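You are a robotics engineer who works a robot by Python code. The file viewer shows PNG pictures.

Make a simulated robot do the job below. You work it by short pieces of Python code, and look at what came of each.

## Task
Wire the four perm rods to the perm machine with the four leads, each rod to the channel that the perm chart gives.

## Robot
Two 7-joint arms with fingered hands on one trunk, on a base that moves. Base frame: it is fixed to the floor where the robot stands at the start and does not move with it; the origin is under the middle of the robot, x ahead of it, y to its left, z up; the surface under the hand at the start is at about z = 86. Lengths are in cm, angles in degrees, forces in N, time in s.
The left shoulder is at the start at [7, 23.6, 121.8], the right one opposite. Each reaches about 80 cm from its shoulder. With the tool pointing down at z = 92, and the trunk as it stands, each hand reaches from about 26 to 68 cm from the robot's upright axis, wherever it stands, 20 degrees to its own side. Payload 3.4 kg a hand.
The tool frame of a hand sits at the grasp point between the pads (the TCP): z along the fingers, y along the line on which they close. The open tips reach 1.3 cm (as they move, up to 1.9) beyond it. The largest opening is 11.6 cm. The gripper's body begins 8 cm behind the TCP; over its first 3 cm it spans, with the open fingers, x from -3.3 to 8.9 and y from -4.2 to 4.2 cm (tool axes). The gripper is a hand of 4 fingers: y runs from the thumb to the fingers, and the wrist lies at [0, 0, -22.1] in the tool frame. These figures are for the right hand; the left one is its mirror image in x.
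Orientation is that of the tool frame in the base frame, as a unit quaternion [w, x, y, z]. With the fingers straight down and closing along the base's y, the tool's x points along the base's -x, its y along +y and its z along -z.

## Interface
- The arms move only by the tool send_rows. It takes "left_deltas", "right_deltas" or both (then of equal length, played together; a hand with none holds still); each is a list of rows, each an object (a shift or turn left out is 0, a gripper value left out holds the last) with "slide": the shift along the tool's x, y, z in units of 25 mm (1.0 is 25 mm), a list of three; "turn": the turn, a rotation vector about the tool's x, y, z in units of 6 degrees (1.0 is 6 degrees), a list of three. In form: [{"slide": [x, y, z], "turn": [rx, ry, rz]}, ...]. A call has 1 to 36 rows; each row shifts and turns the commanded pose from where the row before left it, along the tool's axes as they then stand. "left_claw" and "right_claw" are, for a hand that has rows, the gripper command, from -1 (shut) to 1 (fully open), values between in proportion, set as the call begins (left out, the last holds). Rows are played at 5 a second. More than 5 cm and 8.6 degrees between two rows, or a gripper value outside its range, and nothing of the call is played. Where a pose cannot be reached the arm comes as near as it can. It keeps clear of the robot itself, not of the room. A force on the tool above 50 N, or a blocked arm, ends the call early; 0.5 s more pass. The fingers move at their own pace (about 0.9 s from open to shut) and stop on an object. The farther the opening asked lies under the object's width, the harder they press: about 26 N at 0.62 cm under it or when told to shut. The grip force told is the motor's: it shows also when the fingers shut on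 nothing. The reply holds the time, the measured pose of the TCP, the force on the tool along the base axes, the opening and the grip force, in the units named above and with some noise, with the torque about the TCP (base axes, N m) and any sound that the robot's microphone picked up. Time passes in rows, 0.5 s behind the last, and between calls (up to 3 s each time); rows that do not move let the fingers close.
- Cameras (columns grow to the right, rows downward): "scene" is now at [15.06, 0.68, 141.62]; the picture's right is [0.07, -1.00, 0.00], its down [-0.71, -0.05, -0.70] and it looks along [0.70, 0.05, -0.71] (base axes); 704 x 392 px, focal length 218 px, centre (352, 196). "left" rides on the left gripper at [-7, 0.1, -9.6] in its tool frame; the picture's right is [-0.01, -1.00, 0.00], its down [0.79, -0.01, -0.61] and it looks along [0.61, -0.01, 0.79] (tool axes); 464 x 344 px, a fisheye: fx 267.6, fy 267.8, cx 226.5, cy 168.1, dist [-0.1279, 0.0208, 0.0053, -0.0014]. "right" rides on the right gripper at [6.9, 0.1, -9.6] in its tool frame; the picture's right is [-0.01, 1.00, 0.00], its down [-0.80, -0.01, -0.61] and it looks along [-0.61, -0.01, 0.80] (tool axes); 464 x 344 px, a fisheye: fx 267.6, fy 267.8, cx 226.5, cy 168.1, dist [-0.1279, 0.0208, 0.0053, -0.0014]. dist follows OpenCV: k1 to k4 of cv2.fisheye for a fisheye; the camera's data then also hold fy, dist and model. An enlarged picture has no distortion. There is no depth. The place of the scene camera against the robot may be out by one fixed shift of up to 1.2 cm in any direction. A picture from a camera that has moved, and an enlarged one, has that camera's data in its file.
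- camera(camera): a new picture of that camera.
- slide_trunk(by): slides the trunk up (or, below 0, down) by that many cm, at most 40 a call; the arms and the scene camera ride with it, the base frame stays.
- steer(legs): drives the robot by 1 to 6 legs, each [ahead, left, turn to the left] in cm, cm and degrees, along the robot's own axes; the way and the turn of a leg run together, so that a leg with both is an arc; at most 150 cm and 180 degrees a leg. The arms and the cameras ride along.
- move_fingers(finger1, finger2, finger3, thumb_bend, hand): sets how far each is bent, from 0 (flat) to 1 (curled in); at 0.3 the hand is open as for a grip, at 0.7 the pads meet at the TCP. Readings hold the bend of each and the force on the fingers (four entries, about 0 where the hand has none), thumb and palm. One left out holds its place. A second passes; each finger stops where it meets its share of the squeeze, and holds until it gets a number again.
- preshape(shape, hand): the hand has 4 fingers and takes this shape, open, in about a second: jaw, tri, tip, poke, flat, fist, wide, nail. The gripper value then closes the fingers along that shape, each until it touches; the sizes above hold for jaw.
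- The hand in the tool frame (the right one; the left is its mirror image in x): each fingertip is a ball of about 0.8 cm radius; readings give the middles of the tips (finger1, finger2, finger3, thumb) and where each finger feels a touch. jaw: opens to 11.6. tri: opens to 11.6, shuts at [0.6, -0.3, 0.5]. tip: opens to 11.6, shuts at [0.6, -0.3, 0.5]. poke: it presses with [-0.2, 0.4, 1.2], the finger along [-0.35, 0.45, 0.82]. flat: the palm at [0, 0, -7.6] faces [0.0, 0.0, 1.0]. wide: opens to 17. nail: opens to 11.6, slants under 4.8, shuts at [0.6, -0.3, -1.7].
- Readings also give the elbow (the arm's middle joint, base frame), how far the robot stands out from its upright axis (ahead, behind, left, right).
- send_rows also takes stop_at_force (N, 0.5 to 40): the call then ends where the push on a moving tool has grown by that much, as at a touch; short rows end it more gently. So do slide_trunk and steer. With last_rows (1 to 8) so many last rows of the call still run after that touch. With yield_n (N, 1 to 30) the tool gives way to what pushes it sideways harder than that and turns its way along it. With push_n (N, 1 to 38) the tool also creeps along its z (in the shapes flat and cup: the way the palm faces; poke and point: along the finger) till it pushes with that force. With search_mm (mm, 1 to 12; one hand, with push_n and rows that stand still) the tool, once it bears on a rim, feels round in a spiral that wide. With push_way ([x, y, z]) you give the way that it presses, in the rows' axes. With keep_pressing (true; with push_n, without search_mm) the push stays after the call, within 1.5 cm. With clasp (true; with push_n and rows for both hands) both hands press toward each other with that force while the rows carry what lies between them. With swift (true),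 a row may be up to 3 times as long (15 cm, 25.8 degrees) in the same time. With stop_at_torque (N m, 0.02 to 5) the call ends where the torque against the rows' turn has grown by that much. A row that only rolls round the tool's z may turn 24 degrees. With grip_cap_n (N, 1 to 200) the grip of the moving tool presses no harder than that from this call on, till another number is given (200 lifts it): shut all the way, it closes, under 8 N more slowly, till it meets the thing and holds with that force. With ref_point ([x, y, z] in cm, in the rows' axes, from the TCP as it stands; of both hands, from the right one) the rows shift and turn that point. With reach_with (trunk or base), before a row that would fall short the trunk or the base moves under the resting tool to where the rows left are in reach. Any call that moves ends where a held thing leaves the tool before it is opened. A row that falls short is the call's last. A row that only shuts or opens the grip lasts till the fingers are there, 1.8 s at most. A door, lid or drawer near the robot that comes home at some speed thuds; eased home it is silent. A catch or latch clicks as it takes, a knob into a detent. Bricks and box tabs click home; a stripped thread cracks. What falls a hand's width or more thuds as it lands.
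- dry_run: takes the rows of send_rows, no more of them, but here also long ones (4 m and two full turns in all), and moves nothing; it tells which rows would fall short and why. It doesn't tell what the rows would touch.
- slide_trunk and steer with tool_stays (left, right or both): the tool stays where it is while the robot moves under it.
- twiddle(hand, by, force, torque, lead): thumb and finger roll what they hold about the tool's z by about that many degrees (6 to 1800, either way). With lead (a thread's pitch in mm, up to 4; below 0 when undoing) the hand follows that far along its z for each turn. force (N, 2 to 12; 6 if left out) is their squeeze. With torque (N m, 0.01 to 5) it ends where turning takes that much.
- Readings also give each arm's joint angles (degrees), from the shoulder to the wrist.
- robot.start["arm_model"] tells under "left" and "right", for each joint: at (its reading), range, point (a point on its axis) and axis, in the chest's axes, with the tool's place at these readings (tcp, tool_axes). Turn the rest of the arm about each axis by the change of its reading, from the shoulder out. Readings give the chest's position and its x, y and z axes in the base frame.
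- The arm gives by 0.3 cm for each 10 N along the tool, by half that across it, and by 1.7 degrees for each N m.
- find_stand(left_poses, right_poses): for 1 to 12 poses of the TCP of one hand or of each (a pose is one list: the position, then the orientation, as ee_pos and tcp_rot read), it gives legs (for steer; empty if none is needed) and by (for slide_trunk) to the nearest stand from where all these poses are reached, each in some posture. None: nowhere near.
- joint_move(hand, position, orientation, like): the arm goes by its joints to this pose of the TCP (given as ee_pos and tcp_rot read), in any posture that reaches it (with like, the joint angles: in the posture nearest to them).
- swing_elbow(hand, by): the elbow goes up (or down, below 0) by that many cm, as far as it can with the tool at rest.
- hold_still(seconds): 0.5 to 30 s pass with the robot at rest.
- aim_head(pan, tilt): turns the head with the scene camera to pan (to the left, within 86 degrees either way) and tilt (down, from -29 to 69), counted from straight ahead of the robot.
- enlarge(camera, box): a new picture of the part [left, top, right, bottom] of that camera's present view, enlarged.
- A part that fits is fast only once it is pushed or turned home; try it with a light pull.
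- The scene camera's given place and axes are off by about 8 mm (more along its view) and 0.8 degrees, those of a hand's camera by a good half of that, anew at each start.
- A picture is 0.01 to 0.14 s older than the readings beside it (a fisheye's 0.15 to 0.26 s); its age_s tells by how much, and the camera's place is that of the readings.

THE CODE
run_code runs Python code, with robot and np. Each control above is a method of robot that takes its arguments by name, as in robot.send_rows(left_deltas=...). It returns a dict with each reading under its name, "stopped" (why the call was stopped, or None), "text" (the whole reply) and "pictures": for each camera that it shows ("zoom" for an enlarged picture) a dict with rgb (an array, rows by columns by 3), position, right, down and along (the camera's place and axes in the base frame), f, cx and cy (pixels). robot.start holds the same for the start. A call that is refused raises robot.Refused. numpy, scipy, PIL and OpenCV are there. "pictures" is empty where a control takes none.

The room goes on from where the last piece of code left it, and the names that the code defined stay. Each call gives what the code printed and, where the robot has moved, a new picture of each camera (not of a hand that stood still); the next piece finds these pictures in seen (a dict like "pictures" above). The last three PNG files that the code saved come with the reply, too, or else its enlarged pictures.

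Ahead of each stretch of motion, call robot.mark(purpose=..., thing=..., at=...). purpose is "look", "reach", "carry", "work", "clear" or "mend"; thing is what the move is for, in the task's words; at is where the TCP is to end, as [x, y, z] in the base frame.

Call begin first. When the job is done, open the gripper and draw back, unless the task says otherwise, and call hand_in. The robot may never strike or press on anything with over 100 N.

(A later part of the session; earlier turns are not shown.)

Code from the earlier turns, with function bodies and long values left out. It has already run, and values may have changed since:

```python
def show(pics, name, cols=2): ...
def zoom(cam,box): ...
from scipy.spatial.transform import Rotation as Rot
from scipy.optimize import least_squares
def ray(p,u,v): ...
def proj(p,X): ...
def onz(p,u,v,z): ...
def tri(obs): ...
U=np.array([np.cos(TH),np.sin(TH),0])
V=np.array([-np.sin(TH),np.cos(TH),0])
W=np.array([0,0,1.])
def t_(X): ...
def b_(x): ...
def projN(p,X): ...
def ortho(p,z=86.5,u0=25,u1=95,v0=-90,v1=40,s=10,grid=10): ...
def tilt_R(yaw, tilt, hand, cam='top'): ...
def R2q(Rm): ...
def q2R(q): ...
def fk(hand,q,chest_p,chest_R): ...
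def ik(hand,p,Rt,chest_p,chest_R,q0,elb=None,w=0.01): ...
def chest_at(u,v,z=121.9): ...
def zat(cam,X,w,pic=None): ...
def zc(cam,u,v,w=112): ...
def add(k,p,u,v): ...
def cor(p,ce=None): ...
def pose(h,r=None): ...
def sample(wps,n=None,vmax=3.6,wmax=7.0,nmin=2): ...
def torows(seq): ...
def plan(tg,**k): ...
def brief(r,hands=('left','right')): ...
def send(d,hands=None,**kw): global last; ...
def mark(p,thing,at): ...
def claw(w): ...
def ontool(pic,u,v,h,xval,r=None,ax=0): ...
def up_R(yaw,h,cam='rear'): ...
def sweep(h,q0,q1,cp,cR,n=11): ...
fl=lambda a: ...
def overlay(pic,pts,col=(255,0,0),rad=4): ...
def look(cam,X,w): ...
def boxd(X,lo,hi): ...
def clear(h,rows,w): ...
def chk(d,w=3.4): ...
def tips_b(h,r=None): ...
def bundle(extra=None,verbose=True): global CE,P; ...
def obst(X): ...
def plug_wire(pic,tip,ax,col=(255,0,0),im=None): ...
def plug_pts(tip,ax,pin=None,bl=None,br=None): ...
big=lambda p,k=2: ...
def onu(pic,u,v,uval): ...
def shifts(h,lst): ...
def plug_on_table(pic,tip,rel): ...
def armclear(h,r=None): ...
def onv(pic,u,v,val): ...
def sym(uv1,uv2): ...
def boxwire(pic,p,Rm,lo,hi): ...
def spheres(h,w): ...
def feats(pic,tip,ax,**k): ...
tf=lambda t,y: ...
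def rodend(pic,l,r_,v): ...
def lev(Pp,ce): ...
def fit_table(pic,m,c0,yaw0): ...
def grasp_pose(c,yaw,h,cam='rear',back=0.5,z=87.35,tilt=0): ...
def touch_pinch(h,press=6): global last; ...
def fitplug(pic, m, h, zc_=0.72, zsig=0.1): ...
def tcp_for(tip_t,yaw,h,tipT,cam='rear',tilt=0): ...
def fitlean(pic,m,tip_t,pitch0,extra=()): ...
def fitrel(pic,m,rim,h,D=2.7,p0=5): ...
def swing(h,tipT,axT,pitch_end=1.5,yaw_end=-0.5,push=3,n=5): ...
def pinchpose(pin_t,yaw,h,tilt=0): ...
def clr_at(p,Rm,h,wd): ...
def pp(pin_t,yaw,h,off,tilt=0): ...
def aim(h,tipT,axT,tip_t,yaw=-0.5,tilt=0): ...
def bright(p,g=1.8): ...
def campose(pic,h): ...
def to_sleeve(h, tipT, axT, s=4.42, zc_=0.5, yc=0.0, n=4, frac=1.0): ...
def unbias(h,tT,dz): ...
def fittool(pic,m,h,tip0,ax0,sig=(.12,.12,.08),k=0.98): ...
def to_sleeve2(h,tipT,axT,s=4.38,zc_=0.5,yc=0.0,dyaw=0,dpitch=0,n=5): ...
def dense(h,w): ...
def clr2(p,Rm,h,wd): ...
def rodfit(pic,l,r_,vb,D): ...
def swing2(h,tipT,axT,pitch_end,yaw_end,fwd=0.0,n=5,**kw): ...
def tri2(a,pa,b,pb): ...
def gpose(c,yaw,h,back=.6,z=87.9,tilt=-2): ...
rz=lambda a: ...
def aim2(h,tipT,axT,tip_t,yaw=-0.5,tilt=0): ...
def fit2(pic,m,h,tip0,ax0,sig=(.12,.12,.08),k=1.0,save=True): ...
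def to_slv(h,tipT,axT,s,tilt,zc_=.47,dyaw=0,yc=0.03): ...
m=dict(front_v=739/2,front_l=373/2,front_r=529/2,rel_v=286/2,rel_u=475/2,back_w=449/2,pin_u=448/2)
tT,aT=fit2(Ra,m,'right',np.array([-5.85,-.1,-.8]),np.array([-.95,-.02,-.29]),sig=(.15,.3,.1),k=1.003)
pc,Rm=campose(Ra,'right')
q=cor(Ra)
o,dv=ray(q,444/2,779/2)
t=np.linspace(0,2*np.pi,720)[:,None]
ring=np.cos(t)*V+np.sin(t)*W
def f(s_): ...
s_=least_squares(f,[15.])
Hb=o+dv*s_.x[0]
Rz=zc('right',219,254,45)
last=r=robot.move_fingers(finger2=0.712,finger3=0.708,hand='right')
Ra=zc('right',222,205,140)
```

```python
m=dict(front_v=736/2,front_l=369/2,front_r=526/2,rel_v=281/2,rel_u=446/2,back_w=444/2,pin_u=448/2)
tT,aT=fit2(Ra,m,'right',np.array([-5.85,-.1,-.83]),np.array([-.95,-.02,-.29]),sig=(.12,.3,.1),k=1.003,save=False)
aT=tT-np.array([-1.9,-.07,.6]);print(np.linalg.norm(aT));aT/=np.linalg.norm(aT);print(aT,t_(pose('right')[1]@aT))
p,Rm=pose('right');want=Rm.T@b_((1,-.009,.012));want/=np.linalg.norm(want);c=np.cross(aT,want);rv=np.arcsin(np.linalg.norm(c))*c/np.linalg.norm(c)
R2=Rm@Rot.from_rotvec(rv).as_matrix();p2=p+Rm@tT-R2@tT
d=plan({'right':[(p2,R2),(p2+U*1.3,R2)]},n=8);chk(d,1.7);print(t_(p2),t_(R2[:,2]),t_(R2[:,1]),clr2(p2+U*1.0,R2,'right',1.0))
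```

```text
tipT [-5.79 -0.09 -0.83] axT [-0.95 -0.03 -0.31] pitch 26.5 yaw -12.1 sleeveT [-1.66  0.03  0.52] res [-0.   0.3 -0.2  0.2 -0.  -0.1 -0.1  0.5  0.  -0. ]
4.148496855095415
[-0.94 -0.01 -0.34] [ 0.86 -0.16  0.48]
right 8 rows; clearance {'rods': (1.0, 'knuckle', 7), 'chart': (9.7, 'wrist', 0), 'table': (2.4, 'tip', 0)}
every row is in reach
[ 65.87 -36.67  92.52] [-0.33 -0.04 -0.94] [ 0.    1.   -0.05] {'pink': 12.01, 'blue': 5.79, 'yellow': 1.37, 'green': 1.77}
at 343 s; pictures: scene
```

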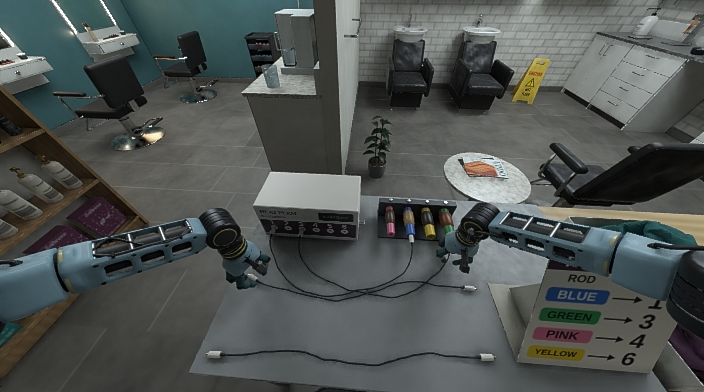

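```python
aT=np.array([-.945,-.02,-.326]);aT/=np.linalg.norm(aT)
mark('work','lead into the green rod',p2+U*1.0)
r=swing('right',tT-aT*.05,aT,pitch_end=1.0,yaw_end=-.5,push=3,n=7);armclear('right')
Ra=zc('right',222,215,140);Ra['Rm']=pose('right')[1];show([big(bright(Ra,1.4),2)],'b.png',1)
```

```text
swing [  3.22  26.24 -10.94]
t 345.5 stopped None
right tcp [ 65.6  -36.66  92.37] z [-0.3  -0.04 -0.95] y [-0.01  1.   -0.04] F [-0.01 -0.63  0.7 ] T [ 0.03  0.01 -0.02] w 1.7 grip 5.1
   tips [[1.88, 1.59, 0.56], [-1.9, 0.78, 0.61], [-1.87, -1.02, 0.75], [1.93, -1.57, 0.49]] ff [0.1, 5.2, 4.9, 0.0, 0.0, 0.0] bend [0.65, 0.69, 0.68, 0.64]
   q [75.8, 31.6, -103.3, 53.3, -83.2, 83.5, 111.4] elbow [ 44.94 -43.47 125.86]
  | right_touch: [-, [-1.97, 0.2, 0.63], [-1.98, -0.49, 0.59], -]
  | right joints allow a turn about the tool's z of: [60.0, -280.0]
  | chest position: [16.64, -2.77, 132.35]
  | stops so far: 1, the hardest at 54 N
forearm axis to chart 10.4
at 346 s; pictures: scene, right, b.png
```

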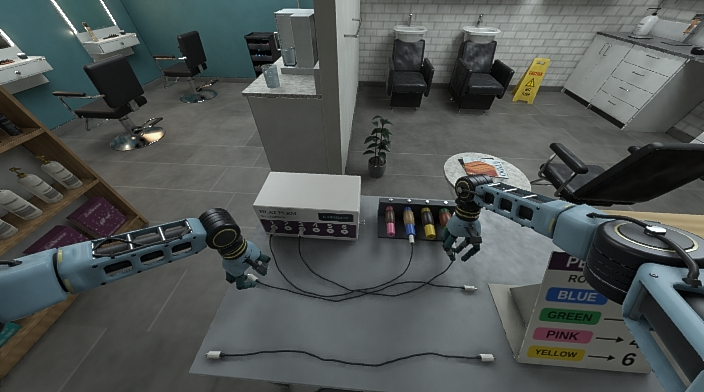

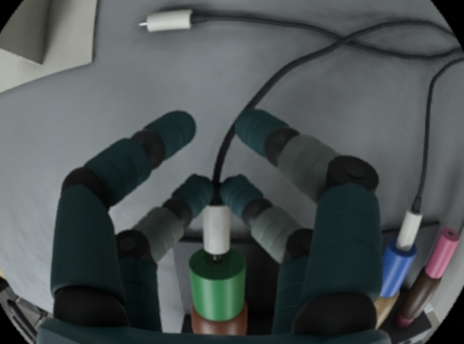

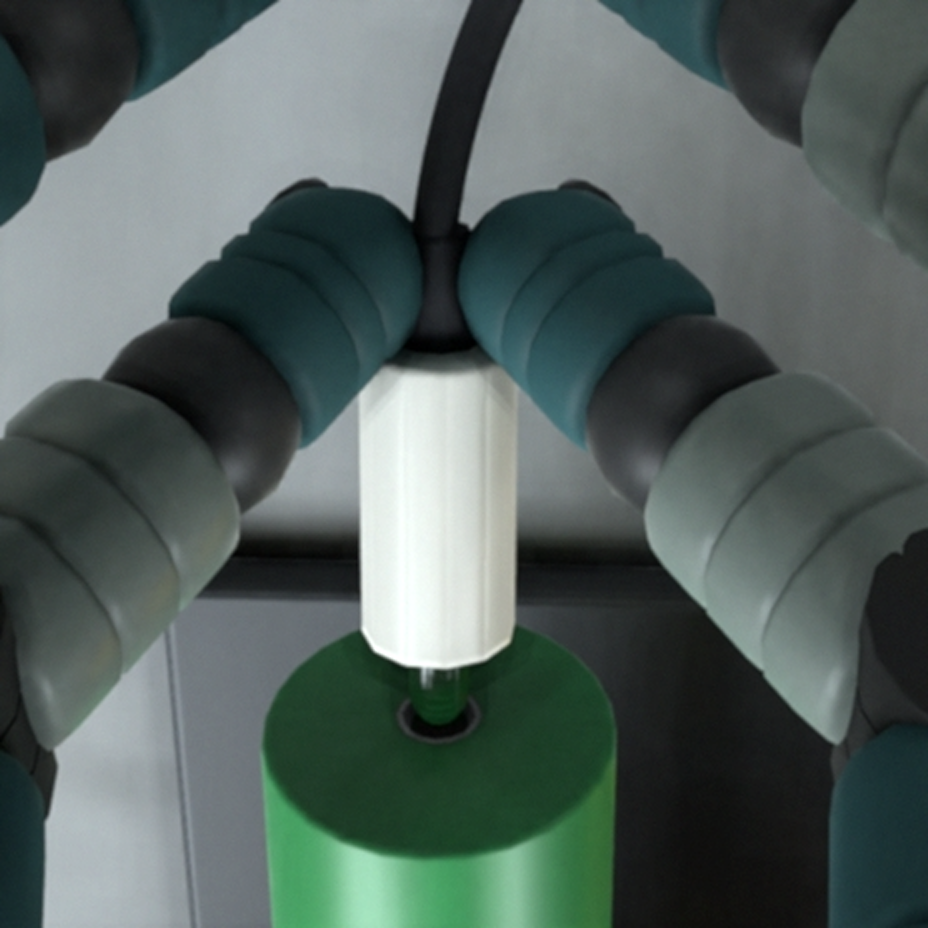

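```python
m=dict(front_v=669/2,front_l=361/2,front_r=516/2,rel_v=222/2,rel_u=442/2,back_w=378/2,pin_u=439/2)
tT,aT=fit2(Ra,m,'right',np.array([-5.9,-.15,-.83]),np.array([-.95,-.02,-.29]),sig=(.2,.3,.15),k=1.003,save=False)
pc,Rm=campose(Ra,'right')
F=rodfit(Ra,262/2,617/2,858/2,3.32);print('hole ray',onu(Ra,439/2,717/2,F[0]),'tip',t_(pc+Rm@tT),'pinch',t_(pc+Rm@np.array([-1.9,-.13,.65])))
```

```text
tipT [-5.87 -0.15 -0.86] axT [-0.94 -0.03 -0.34] pitch 2.2 yaw -1.4 sleeveT [-1.78 -0.01  0.61] res [ 0.   0.7 -0.3 -0.1 -0.1  0.1 -0.4  0.2  0.  -0.2]
face [ 71.6  -36.92  91.28]
hole ray [ 71.6  -36.94  91.21] tip [ 71.4  -36.93  91.28] pinch [ 67.16 -36.95  91.05]
at 346 s; pictures: none, as the robot has not moved
```

```python
r=send({'right_deltas':shifts('right',[(.15,0,0)]*3+[(.15,0,.018)]*10)},stop_at_force=14)
Ra=zc('right',222,215,140);Ra['Rm']=pose('right')[1];show([big(bright(Ra,1.4),2)],'b.png',1)
```

```text
t 348.6 stopped None
right tcp [ 67.6  -36.78  92.31] z [-0.31 -0.04 -0.95] y [-0.    1.   -0.05] F [-3.34  1.06  0.4 ] T [0.02 0.09 0.  ] w 1.7 grip 4.1
   tips [[1.88, 1.59, 0.56], [-1.87, 1.18, 0.43], [-1.91, -1.42, 0.49], [1.93, -1.57, 0.49]] ff [0.0, 3.9, 3.6, 0.0, 0.1, 0.0] bend [0.65, 0.67, 0.66, 0.64]
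   q [74.9, 25.4, -102.5, 41.4, -82.4, 85.1, 105.8] elbow [ 46.68 -41.12 124.75]
  | right_touch: [-, [-1.89, 0.62, 0.45], [-1.9, -0.78, 0.39], -]
  | right joints allow a turn about the tool's z of: [60.0, -270.0]
  | chest position: [16.56, -2.75, 132.35]
  | stops so far: 1, the hardest at 54 N
at 349 s; pictures: scene, right, b.png
```

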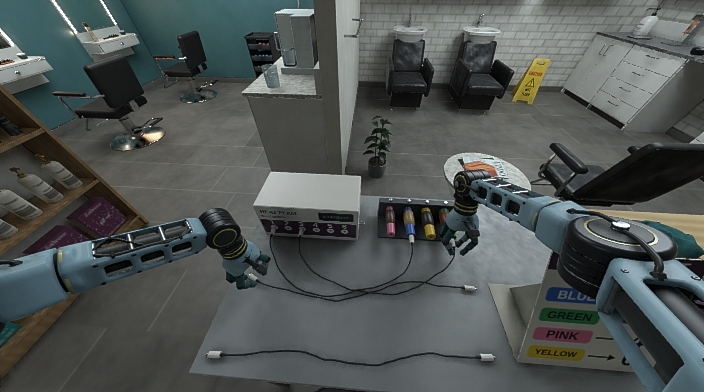

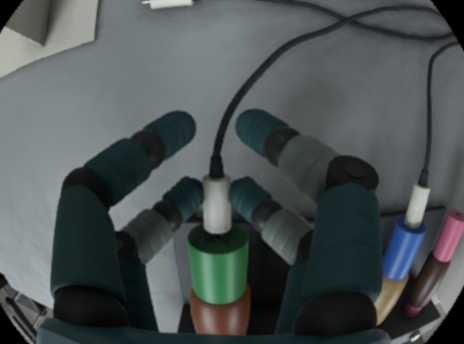

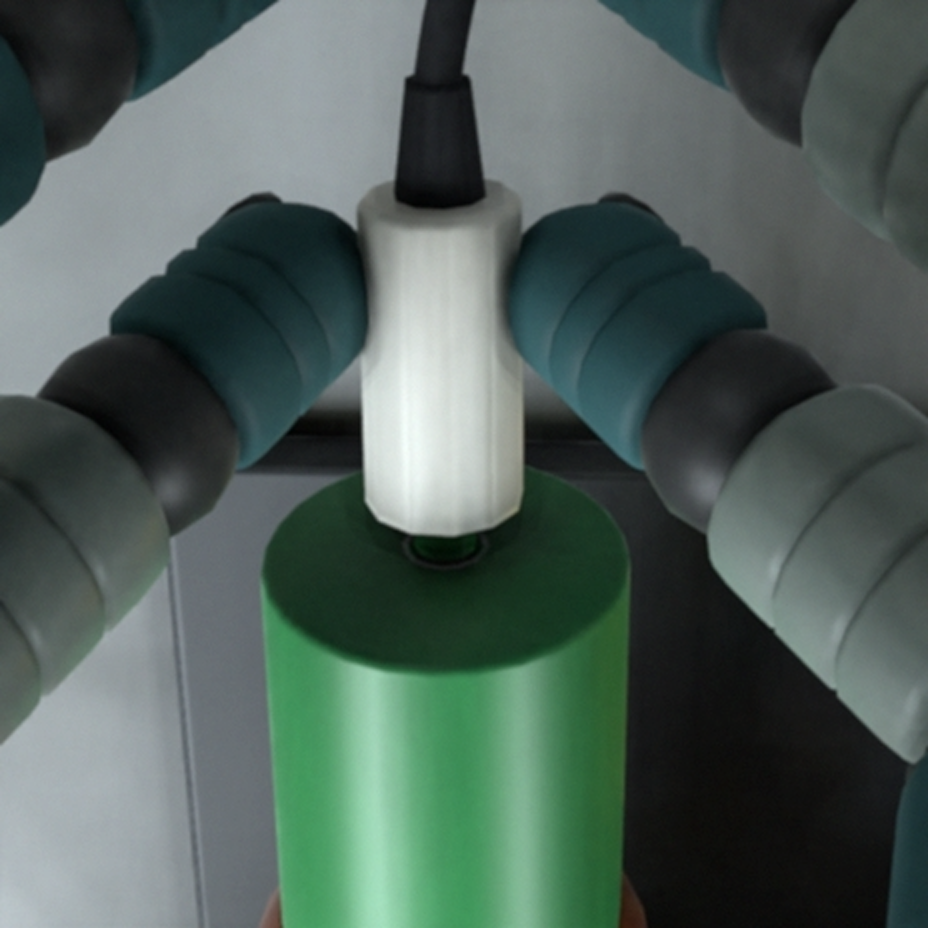

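```python
last=r=robot.move_fingers(finger2=0.78,finger3=0.78,hand='right');brief(r,['right'])
Ra=zc('right',222,215,140);Ra['Rm']=pose('right')[1];show([big(bright(Ra,1.4),2)],'b.png',1)
```

```text
t 349.5 stopped None
right tcp [ 67.6  -36.79  92.31] z [-0.31 -0.04 -0.95] y [-0.    1.   -0.05] F [-4.32  0.66 -0.5 ] T [-0.    0.02 -0.02] w 1.7 grip 7.4
   tips [[1.88, 1.59, 0.56], [-1.87, 1.18, 0.43], [-1.86, -1.31, 0.49], [1.93, -1.57, 0.49]] ff [0.0, 7.3, 7.2, 0.1, 0.1, 0.0] bend [0.65, 0.68, 0.66, 0.64]
   q [75.0, 25.4, -102.5, 41.4, -82.4, 85.1, 105.9] elbow [ 46.5  -41.2  125.16]
  | left_mean force: [0.1, -0.17, 0.27]
  | right_mean force: [-3.23, -1.07, -0.1]
  | right_touch: [-, [-1.92, 0.51, 0.4], [-1.86, -0.75, 0.47], -]
  | chest position: [16.57, -2.78, 132.35]
  | stops so far: 1, the hardest at 54 N
at 350 s; pictures: scene, b.png
```

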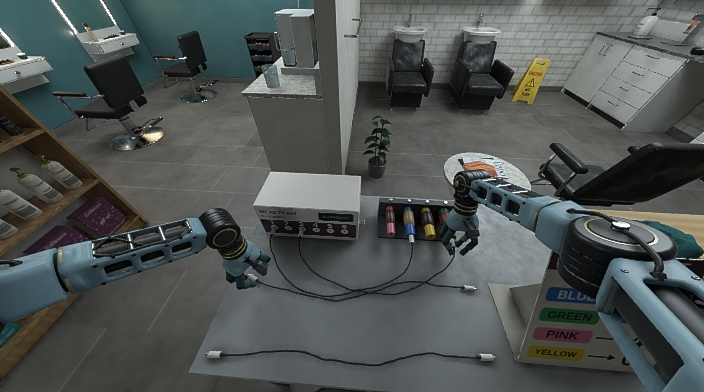

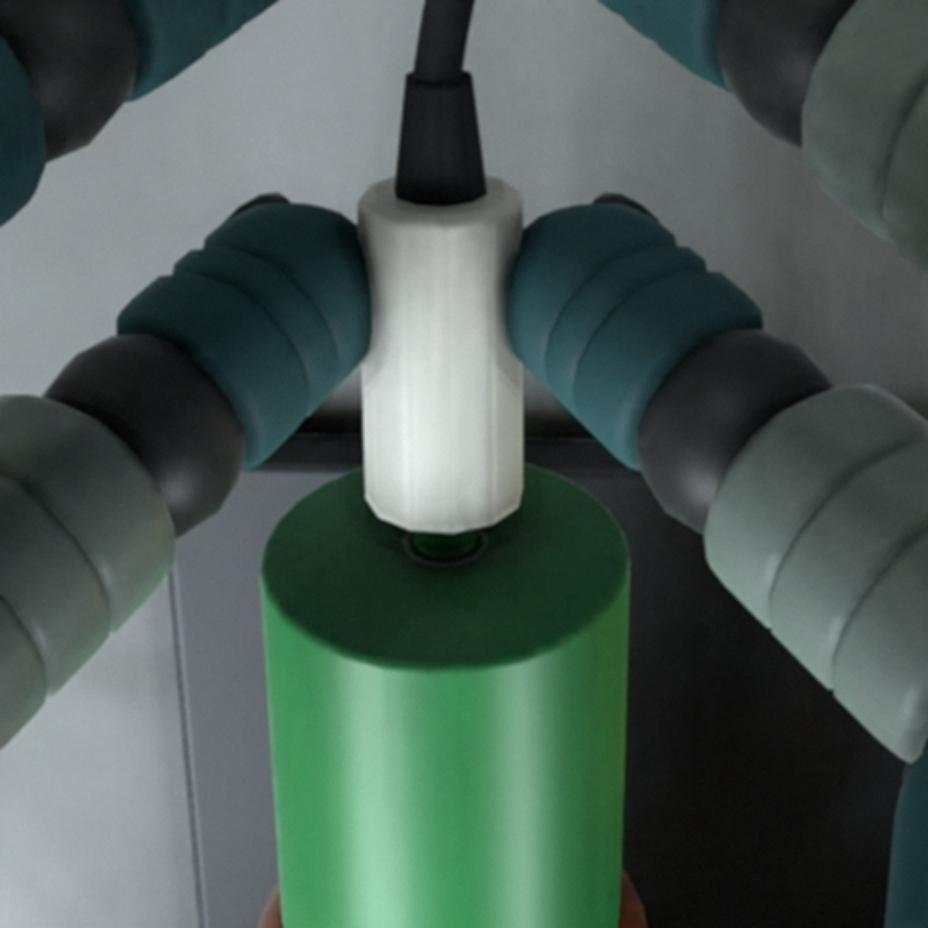

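```python
last=r=robot.move_fingers(finger2=0.9,finger3=0.9,hand='right');brief(r,['right'])
Ra=zc('right',222,215,140);Ra['Rm']=pose('right')[1];show([big(bright(Ra,1.4),2)],'b.png',1)
```

```text
t 350.4 stopped None
right tcp [ 67.6  -36.79  92.31] z [-0.31 -0.04 -0.95] y [-0.    1.   -0.05] F [-4.12 -0.89 -1.2 ] T [ 0.01 -0.01 -0.02] w 1.7 grip 7.8
   tips [[1.88, 1.59, 0.56], [-1.87, 1.18, 0.43], [-1.86, -1.31, 0.49], [1.93, -1.57, 0.49]] ff [0.0, 7.8, 7.9, 0.0, 0.1, 0.0] bend [0.65, 0.68, 0.66, 0.64]
   q [75.0, 25.4, -102.5, 41.4, -82.4, 85.1, 105.9] elbow [ 46.5  -41.2  125.16]
  | left_mean force: [-0.19, -0.16, 0.01]
  | right_mean force: [-2.97, -0.95, -0.29]
  | right_touch: [-, [-1.89, 0.49, 0.43], [-1.86, -0.81, 0.52], -]
  | chest position: [16.57, -2.78, 132.35]
  | stops so far: 1, the hardest at 54 N
at 350 s; pictures: scene, b.png
```

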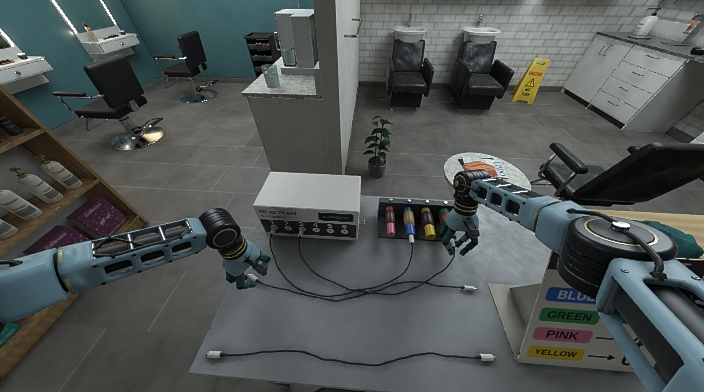

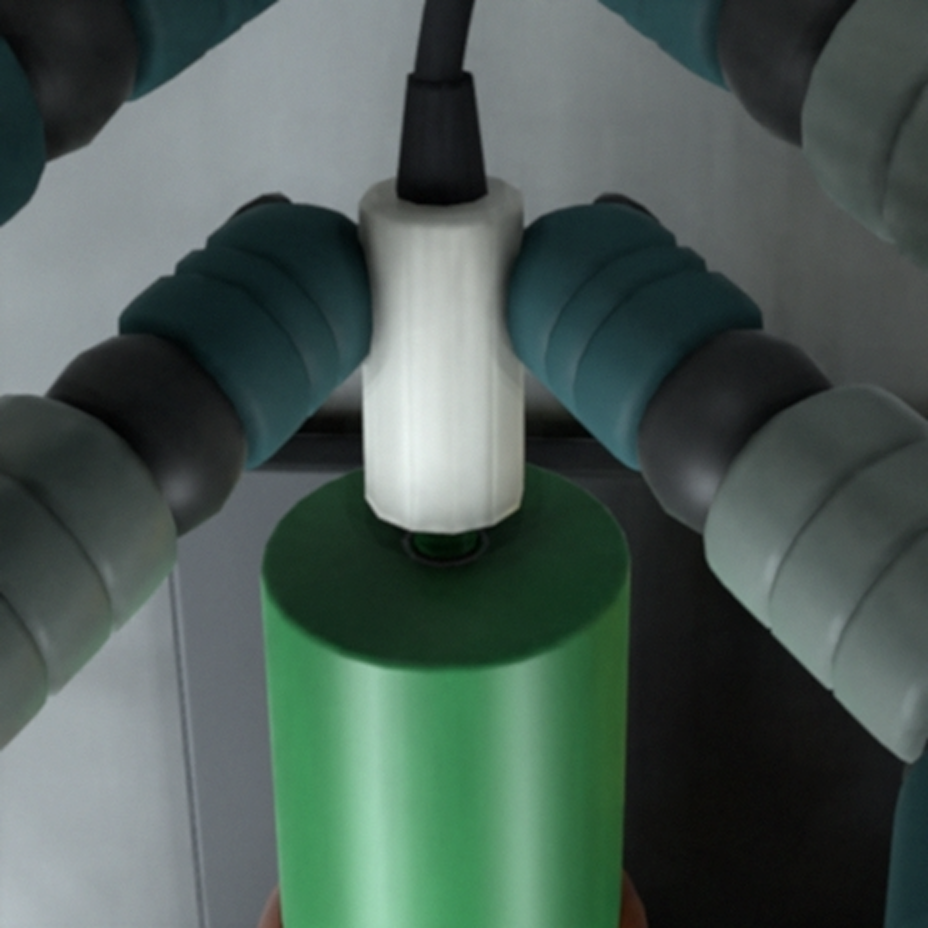

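```python
r=send({'right_deltas':shifts('right',[(.15,0,0.012)]*6)},stop_at_force=11)
Ra=zc('right',222,215,140);Ra['Rm']=pose('right')[1];show([big(bright(Ra,1.4),2)],'b.png',1)
```

```text
t 352.0 stopped None
right tcp [ 68.19 -36.74  92.54] z [-0.31 -0.04 -0.95] y [-0.    1.   -0.05] F [-8.    0.14 -0.8 ] T [-0.01  0.11  0.01] w 1.7 grip 7.5
   tips [[1.88, 1.59, 0.56], [-1.87, 1.18, 0.43], [-1.86, -1.31, 0.49], [1.93, -1.57, 0.49]] ff [0.0, 7.5, 7.9, 0.0, 0.0, 0.1] bend [0.65, 0.68, 0.67, 0.64]
   q [74.4, 21.8, -102.2, 34.6, -82.0, 85.9, 102.8] elbow [ 46.9  -39.38 124.65]
  | right_touch: [-, [-1.83, 0.57, 0.43], [-1.9, -0.81, 0.55], -]
  | right joints allow a turn about the tool's z of: [70.0, -270.0]
  | chest position: [16.48, -2.64, 132.34]
  | stops so far: 1, the hardest at 54 N
at 352 s; pictures: scene, right, b.png
```

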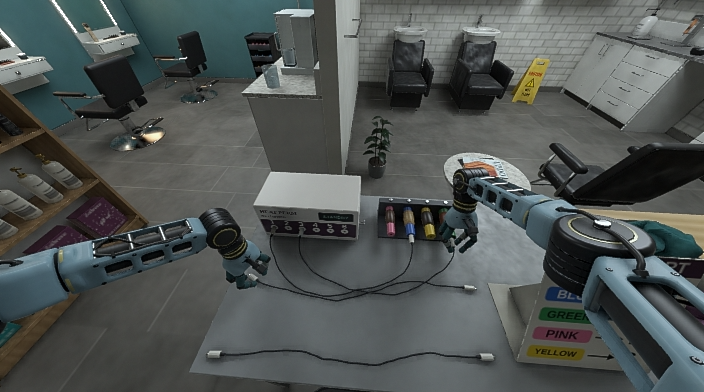

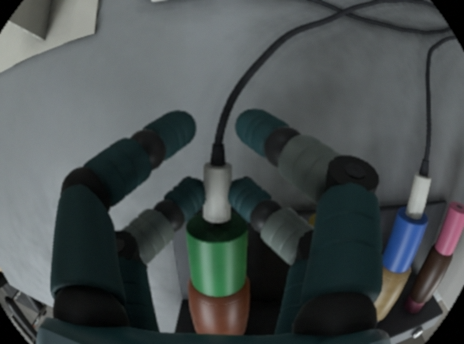

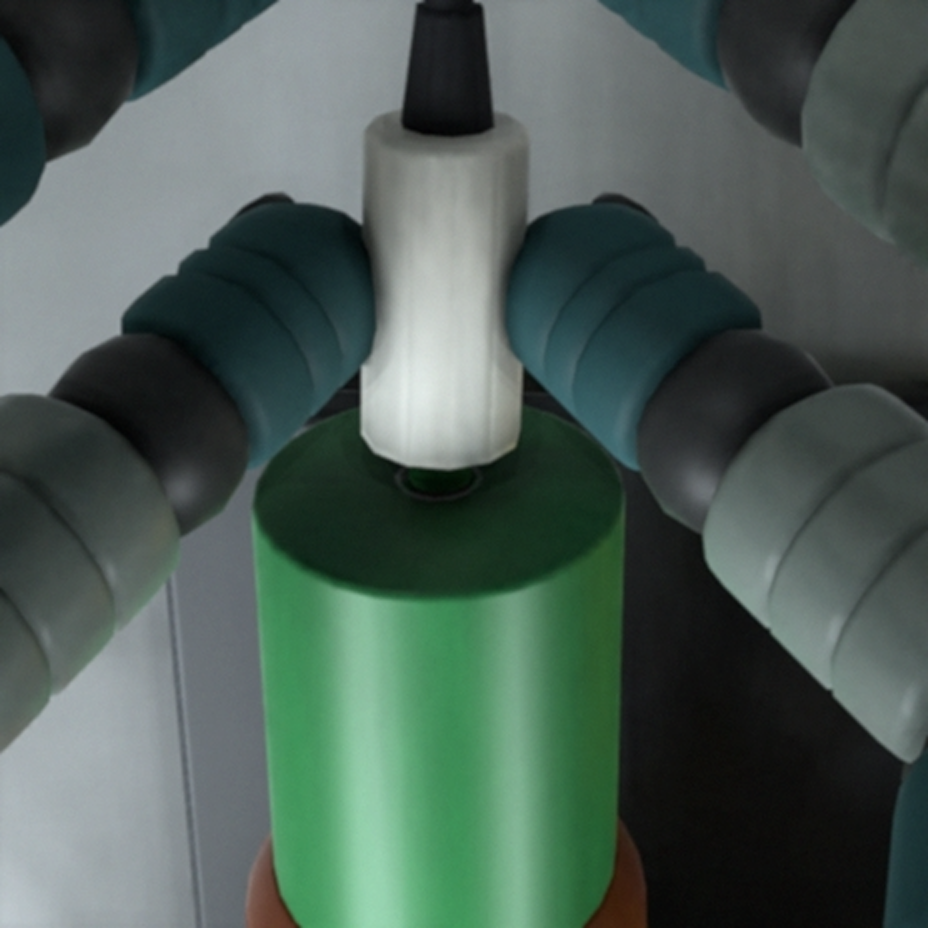

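```python
m=dict(front_v=470/2,front_l=361/2,front_r=521/2,back_l=363/2,back_r=530/2,rel_u=449/2,back_w=153/2)
tT,aT=fit2(Ra,m,'right',np.array([-4.2,-.15,-.3]),np.array([-.95,-.02,-.29]),sig=(.3,.3,.2),k=1.003,save=False)
mark('mend','lead plug sleeve at the green rod',b_((65.4,-36.8,91.6)))
r=swing('right',tT-aT*.15,aT,pitch_end=8,yaw_end=-1.5,push=2,n=3)
last=r=robot.move_fingers(finger2=0.64,finger3=0.64,hand='right');brief(r,['right'])
Ra=zc('right',222,205,140);Ra['Rm']=pose('right')[1];show([big(bright(Ra,1.4),2)],'b.png',1)
```

```text
tipT [-4.13 -0.1  -0.16] axT [-0.93 -0.04 -0.35] pitch 2.8 yaw -2.1 sleeveT [-0.07  0.09  1.38] res [ 0.2  0.4 -0.5 -0.2  0.4 -0.2 -0.2  0.2  0.2  0.7]
swing [ 0.35 -5.17 -0.29]
t 353.0 stopped None
right tcp [ 68.08 -36.76  92.24] z [-0.22 -0.05 -0.97] y [-0.01  1.   -0.05] F [-4.67 -1.23  0.8 ] T [ 0.03  0.04 -0.03] w 1.7 grip 8.2
   tips [[1.88, 1.59, 0.56], [-1.87, 1.18, 0.43], [-1.86, -1.31, 0.49], [1.93, -1.57, 0.49]] ff [0.0, 7.5, 8.4, 0.0, 0.0, 0.0] bend [0.65, 0.68, 0.67, 0.64]
   q [75.9, 29.7, -103.0, 49.9, -84.9, 79.8, 109.7] elbow [ 45.6  -43.   125.87]
  | right_touch: [-, [-1.87, 0.63, 0.39], [-1.86, -0.8, 0.45], -]
  | right joints allow a turn about the tool's z of: [60.0, -280.0]
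  | chest position: [16.53, -2.66, 132.34]
  | stops so far: 1, the hardest at 54 N
t 354.0 stopped None
right tcp [ 68.4  -36.79  92.23] z [-0.22 -0.05 -0.97] y [-0.02  1.   -0.05] F [-0.88  0.2   0.7 ] T [ 0.01 -0.01  0.04] w 1.7 grip 0.1
   tips [[1.88, 1.59, 0.56], [-1.92, 1.74, 0.51], [-1.89, -1.82, 0.51], [1.93, -1.57, 0.49]] ff [0.1, 0.1, 0.1, 0.0, 0.1, 0.0] bend [0.65, 0.64, 0.63, 0.64]
   q [76.0, 29.7, -102.9, 49.8, -84.9, 79.7, 109.6] elbow [ 45.78 -42.55 125.73]
  | left_mean force: [0.0, 0.21, -0.11]
  | right_mean force: [-1.46, -0.65, 0.25]
  | chest position: [16.61, -2.75, 132.36]
  | stops so far: 1, the hardest at 54 N
at 354 s; pictures: scene, right, b.png
```

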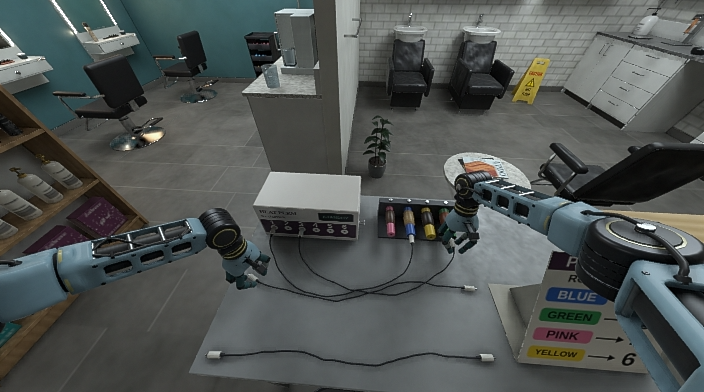

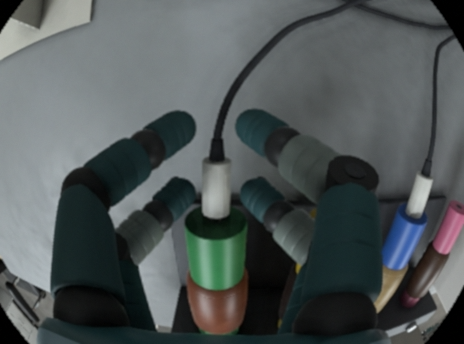

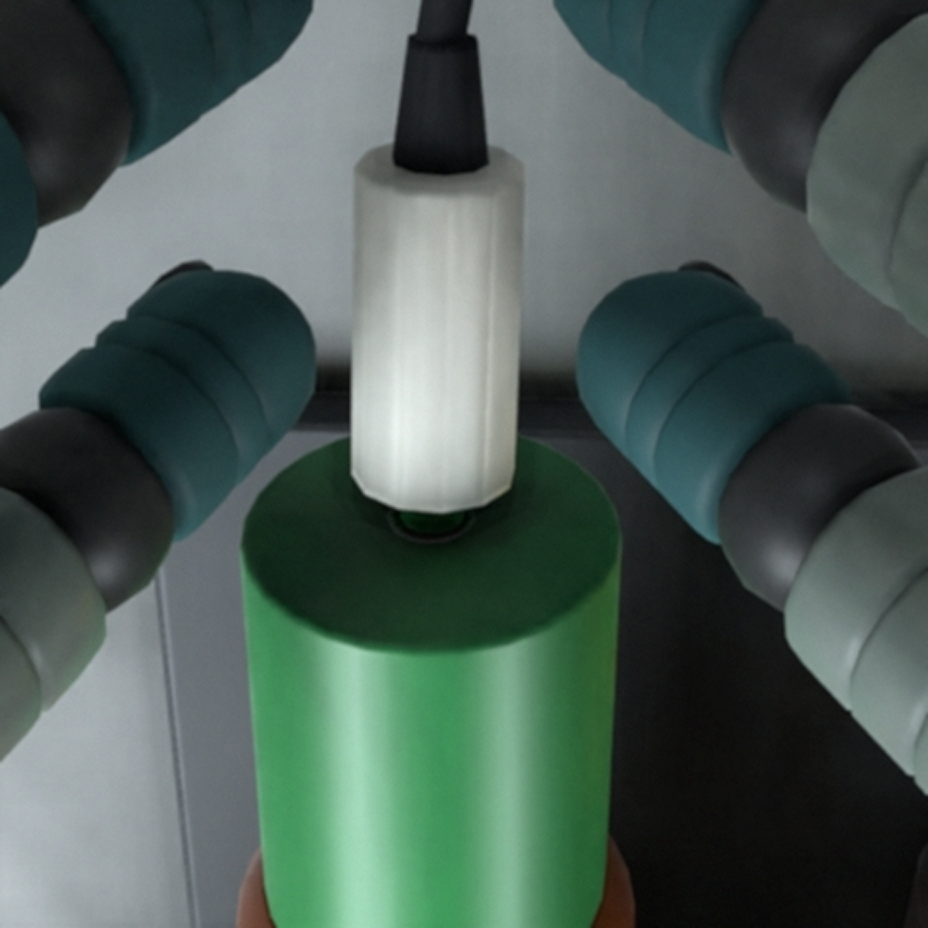

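```python
m=dict(front_v=513/2,front_l=351/2,front_r=517/2,back_l=353/2,back_r=524/2,rel_u=443/2,rel_v=28/2,back_w=197/2)
tT,aT=fit2(Ra,m,'right',np.array([-4.0,-.15,-.1]),np.array([-.95,-.02,-.29]),sig=(.5,.5,.4),k=1.003,save=False)
p2,R2=to_slv('right',tT,aT,4.42,-1,zc_=.47,dyaw=.5)
p,Rm=pose('right');d=plan({'right':[(p2,R2)]},n=6);chk(d,2.0)
r=send(d);armclear('right')
Ra=zc('right',222,205,140);Ra['Rm']=pose('right')[1];show([big(bright(Ra,1.4),2)],'b.png',1)
```

```text
tipT [-3.75 -0.16  0.  ] axT [-0.97 -0.05 -0.25] pitch 1.9 yaw -1.7 sleeveT [0.46 0.05 1.09] res [-0.2  0.5 -0.8 -1.1  2.2 -0.7  0.8 -0.6  0.5 -0.   0.3]
to [ 65.75 -36.78  91.76] yaw -1.2
right 6 rows; clearance {'rods': (0.4, 'mid', 0), 'chart': (9.6, 'knuckle', 5), 'table': (4.4, 'tip', 0)}
every row is in reach
t 355.7 stopped None
right tcp [ 65.71 -36.81  91.74] z [-0.02  0.   -1.  ] y [0.03 1.   0.  ] F [-0.44 -0.06 -0.1 ] T [ 0.01 -0.01 -0.01] w 1.7 grip 0.0
   tips [[1.88, 1.59, 0.56], [-1.92, 1.74, 0.51], [-1.89, -1.69, 0.47], [1.93, -1.57, 0.49]] ff [0.0, 0.0, 0.0, 0.1, 0.0, 0.0] bend [0.65, 0.64, 0.64, 0.64]
   q [77.1, 46.8, -104.4, 78.8, -93.9, 65.7, 125.2] elbow [ 41.28 -49.82 127.24]
  | right joints allow a turn about the tool's z of: [40.0, -290.0]
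  | chest position: [16.61, -2.78, 132.36]
  | stops so far: 1, the hardest at 54 N
forearm axis to chart 8.2
at 356 s; pictures: scene, right, b.png
```

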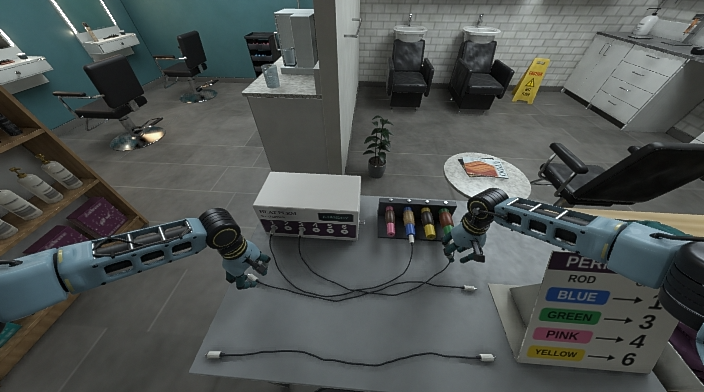

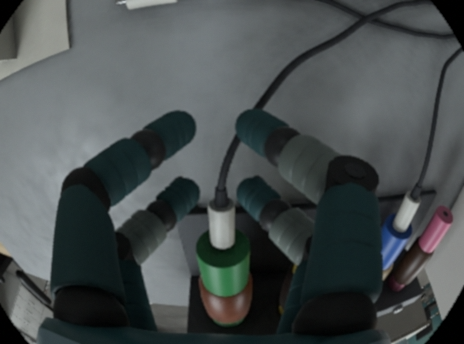

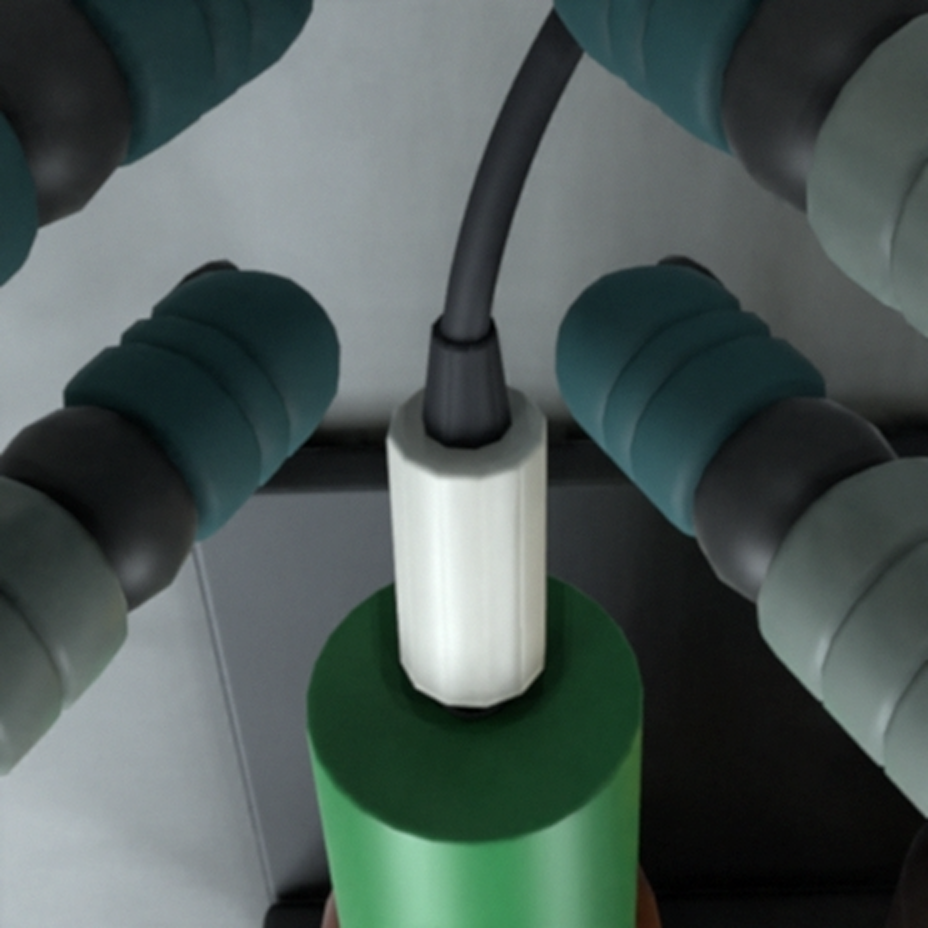

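```python
m=dict(front_v=709/2,front_l=399/2,front_r=547/2,back_l=387/2,back_r=548/2,rel_u=464/2,rel_v=311/2,back_w=478/2)
tT,aT=fit2(Ra,m,'right',np.array([-6.3,.15,.3]),np.array([-1,0,-.05]),sig=(1,1,1),k=1.003)
c0=np.array([-1.9,.04,.48]);s=(tT-c0)@aT;print('s',s,'offset of axis from centres',tT-s*aT-c0)
F=rodfit(Ra,306/2,644/2,842/2,3.32);pc,Rm=campose(Ra,'right');print('tip',t_(pc+Rm@tT),'face in tool',Rm.T@(b_(F)-pc))
```

```text
tipT [-6.35  0.14  0.2 ] axT [-1.   -0.01 -0.09] pitch 4.4 yaw -1.8 sleeveT [-2.02  0.16  0.61] res [ 0.1  0.5 -0.5 -0.3  0.1  0.2 -0.1  0.1 -0.  -0.  -0.1]
s 4.45514006504808 offset of axis from centres [-0.01  0.13  0.14]
face [ 71.55 -36.83  91.25]
tip [ 71.86 -36.85  91.34] face in tool [-6.04  0.15  0.29]
at 356 s; pictures: fit.png
```

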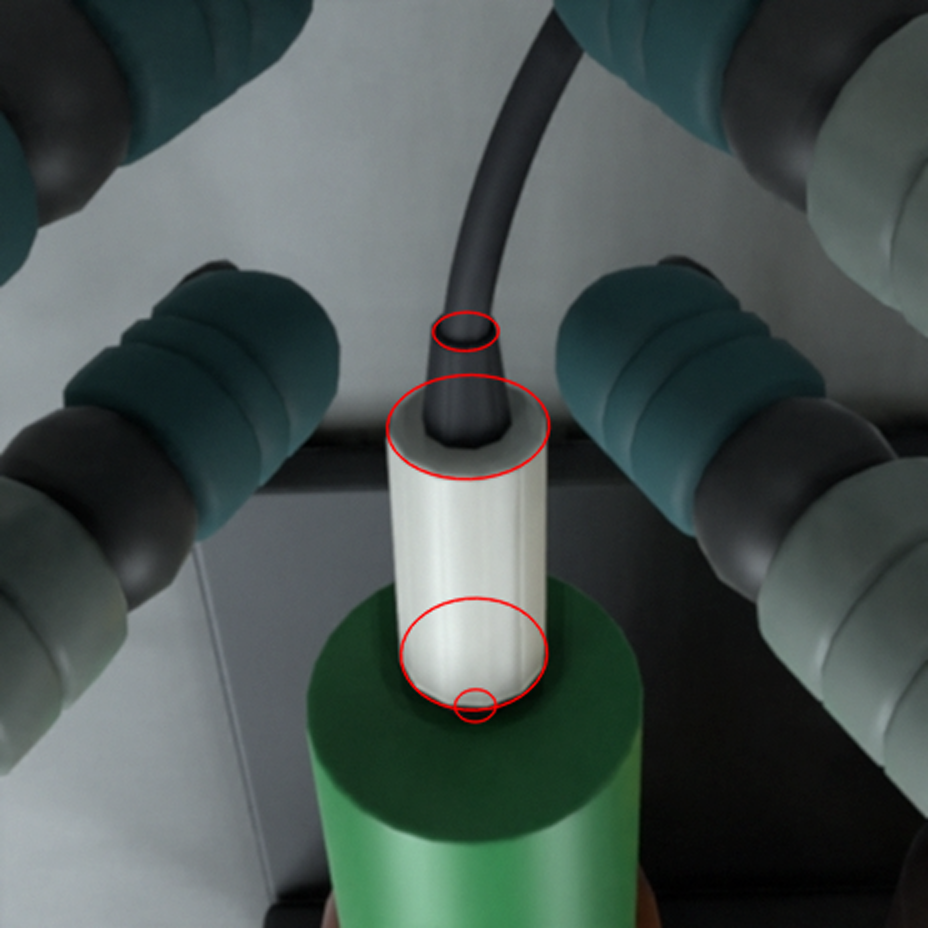

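```python
r=send({'right_deltas':[{'slide':fl(np.array([-.04,.08,.08])/2.5)}]*2})
Ra=zc('right',222,205,140);Ra['Rm']=pose('right')[1];show([big(bright(Ra,1.4),2)],'b.png',1)
```

```text
t 356.5 stopped None
right tcp [ 65.66 -36.61  91.54] z [-0.02  0.   -1.  ] y [0.03 1.   0.  ] F [-0.66  0.55 -0.3 ] T [ 0.   -0.02  0.02] w 1.7 grip 0.2
   tips [[1.88, 1.59, 0.56], [-1.92, 1.74, 0.51], [-1.89, -1.69, 0.47], [1.93, -1.57, 0.49]] ff [0.1, 0.1, 0.0, 0.1, 0.0, 0.0] bend [0.65, 0.64, 0.64, 0.64]
   q [76.9, 46.4, -104.4, 78.4, -93.9, 65.6, 125.2] elbow [ 41.48 -49.87 126.96]
  | right joints allow a turn about the tool's z of: [40.0, -290.0]
  | chest position: [16.62, -2.77, 132.36]
  | stops so far: 1, the hardest at 54 N
at 356 s; pictures: scene, b.png
```

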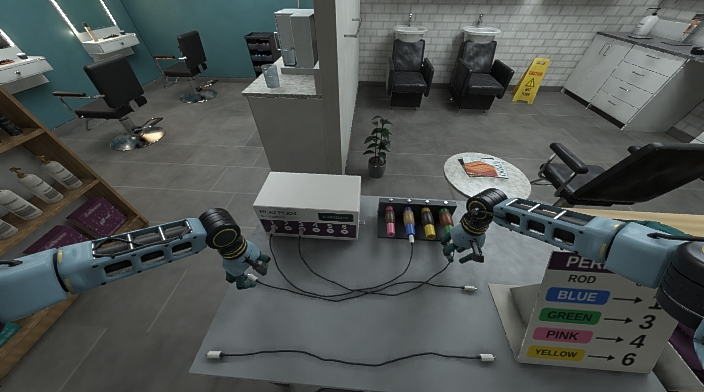

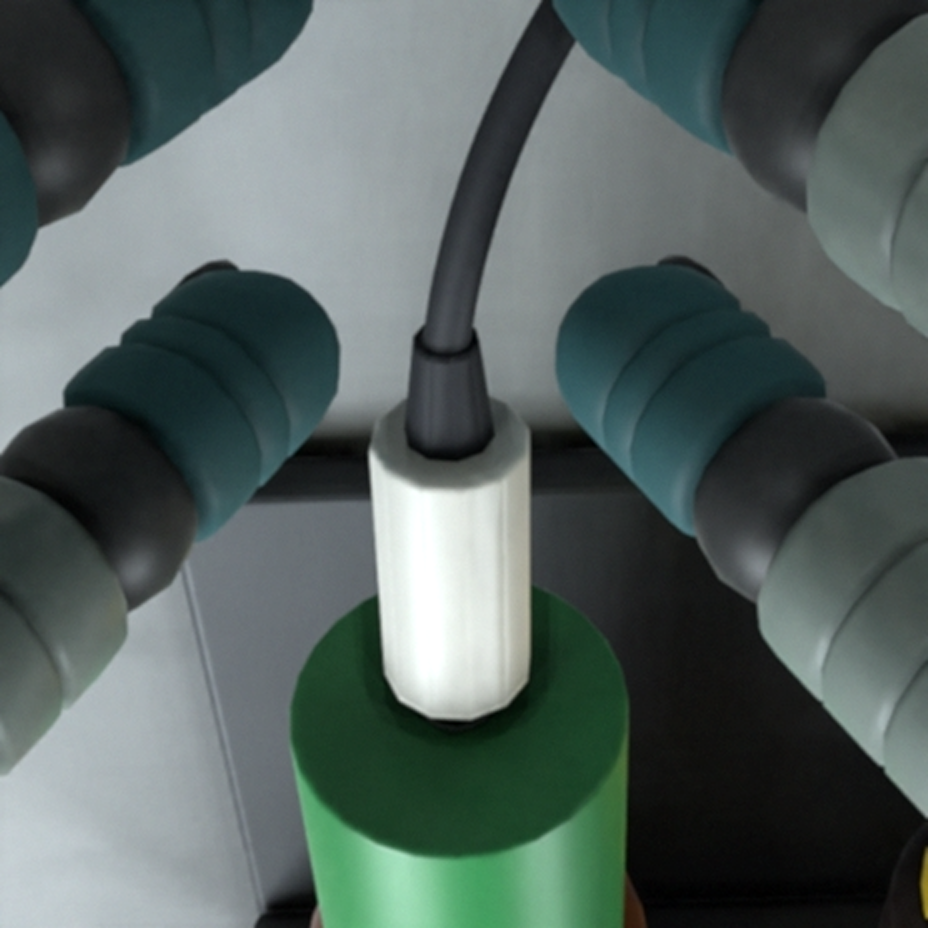

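```python
last=r=robot.move_fingers(finger2=0.75,finger3=0.75,hand='right');brief(r,['right'])
Ra=zc('right',222,205,140);Ra['Rm']=pose('right')[1];show([big(bright(Ra,1.4),2)],'b.png',1)
```

```text
t 357.3 stopped None
right tcp [ 65.64 -36.62  91.52] z [-0.02  0.   -1.  ] y [0.03 1.   0.  ] F [-0.67 -0.09 -0.4 ] T [-0.    0.05 -0.02] w 1.7 grip 6.9
   tips [[1.88, 1.59, 0.56], [-1.85, 0.89, 0.28], [-1.86, -0.87, 0.35], [1.93, -1.57, 0.49]] ff [0.1, 7.1, 7.0, 0.0, 0.0, 0.0] bend [0.65, 0.7, 0.7, 0.64]
   q [76.8, 46.4, -104.4, 78.4, -93.9, 65.6, 125.2] elbow [ 41.48 -49.87 126.96]
  | left_mean force: [0.17, -0.54, 0.37]
  | right_mean force: [-0.26, 0.22, -0.13]
  | right_touch: [-, [-1.93, 0.27, 0.29], [-1.89, -0.35, 0.37], -]
  | chest position: [16.6, -2.78, 132.36]
  | stops so far: 1, the hardest at 54 N
at 357 s; pictures: scene, b.png
```

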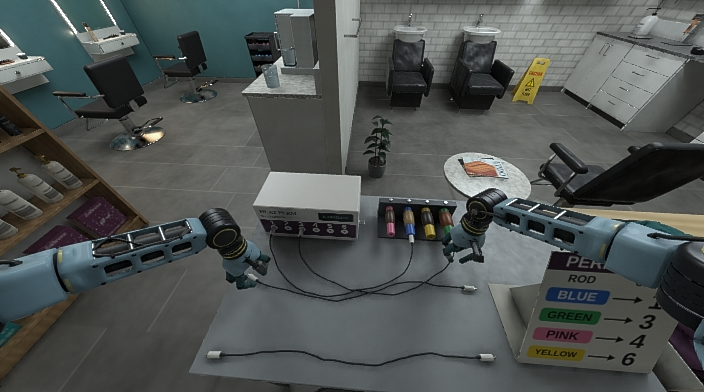

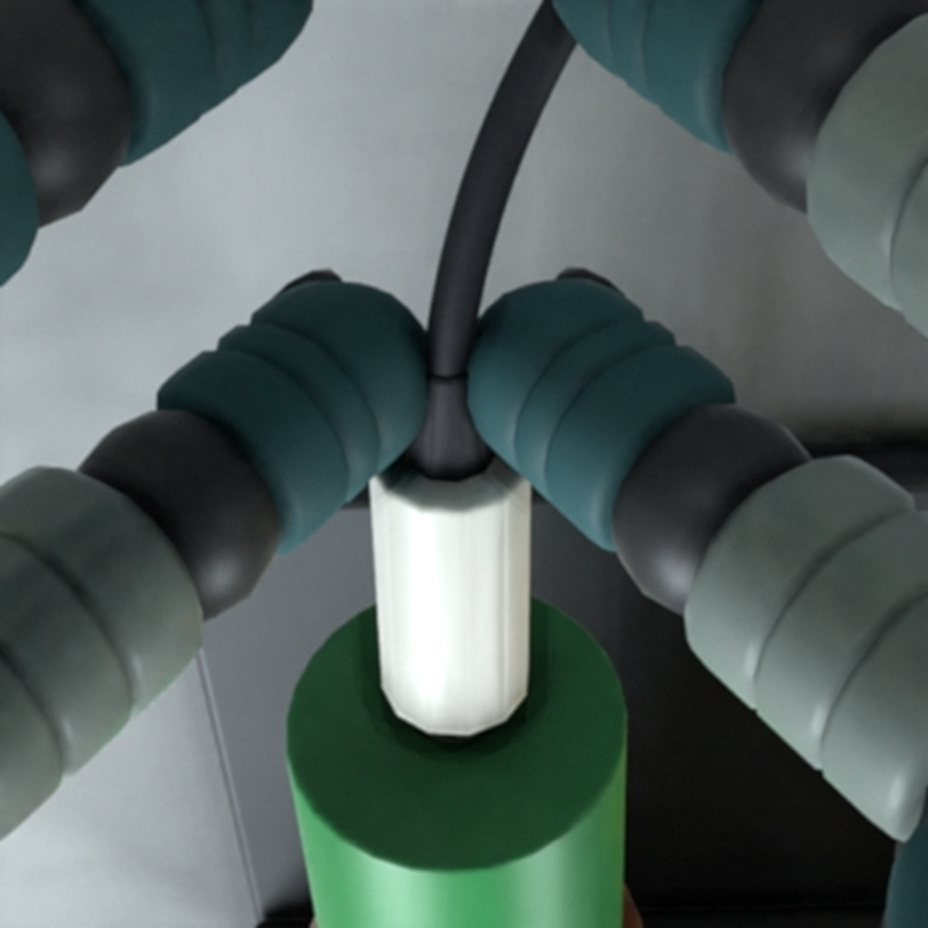

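```python
mark('work','lead into the green rod',pose('right')[0]+U*1.0)
r=send({'right_deltas':shifts('right',[(.15,-.003,.01)]*10)},stop_at_force=15)
Ra=zc('right',222,205,140);Ra['Rm']=pose('right')[1];show([big(bright(Ra,1.4),2)],'b.png',1)
```

```text
t 360.0 stopped stopped in row 10 (right hand): the force on the tool changed by as much as was asked; the commanded pose now lies on the row's line, as far along as the tool got
right tcp [ 66.3  -36.65  91.54] z [-0.02  0.   -1.  ] y [0.03 1.   0.  ] F [-6.23  0.37  0.5 ] T [-0.01  0.06 -0.06] w 1.7 grip 9.2
   tips [[1.88, 1.59, 0.56], [-1.95, 0.77, 0.28], [-1.86, -0.87, 0.35], [1.93, -1.57, 0.49]] ff [0.0, 8.8, 10.0, 0.1, 0.0, 0.1] bend [0.65, 0.7, 0.7, 0.64]
   q [76.4, 44.7, -103.9, 75.3, -93.0, 66.0, 123.7] elbow [ 41.93 -49.32 126.48]
  | right_touch: [-, [-1.95, 0.36, 0.28], [-2.01, -0.37, 0.33], -]
  | right joints allow a turn about the tool's z of: [50.0, -290.0]
  | chest position: [16.61, -2.86, 132.27]
  | heard: snap
  | stops so far: 1, the hardest at 54 N
  | stopped in row 10 (right hand): the force on the tool changed by as much as was asked; the commanded pose now lies on the row's line, as far along as the tool got
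at 360 s; pictures: scene, right, b.png
```

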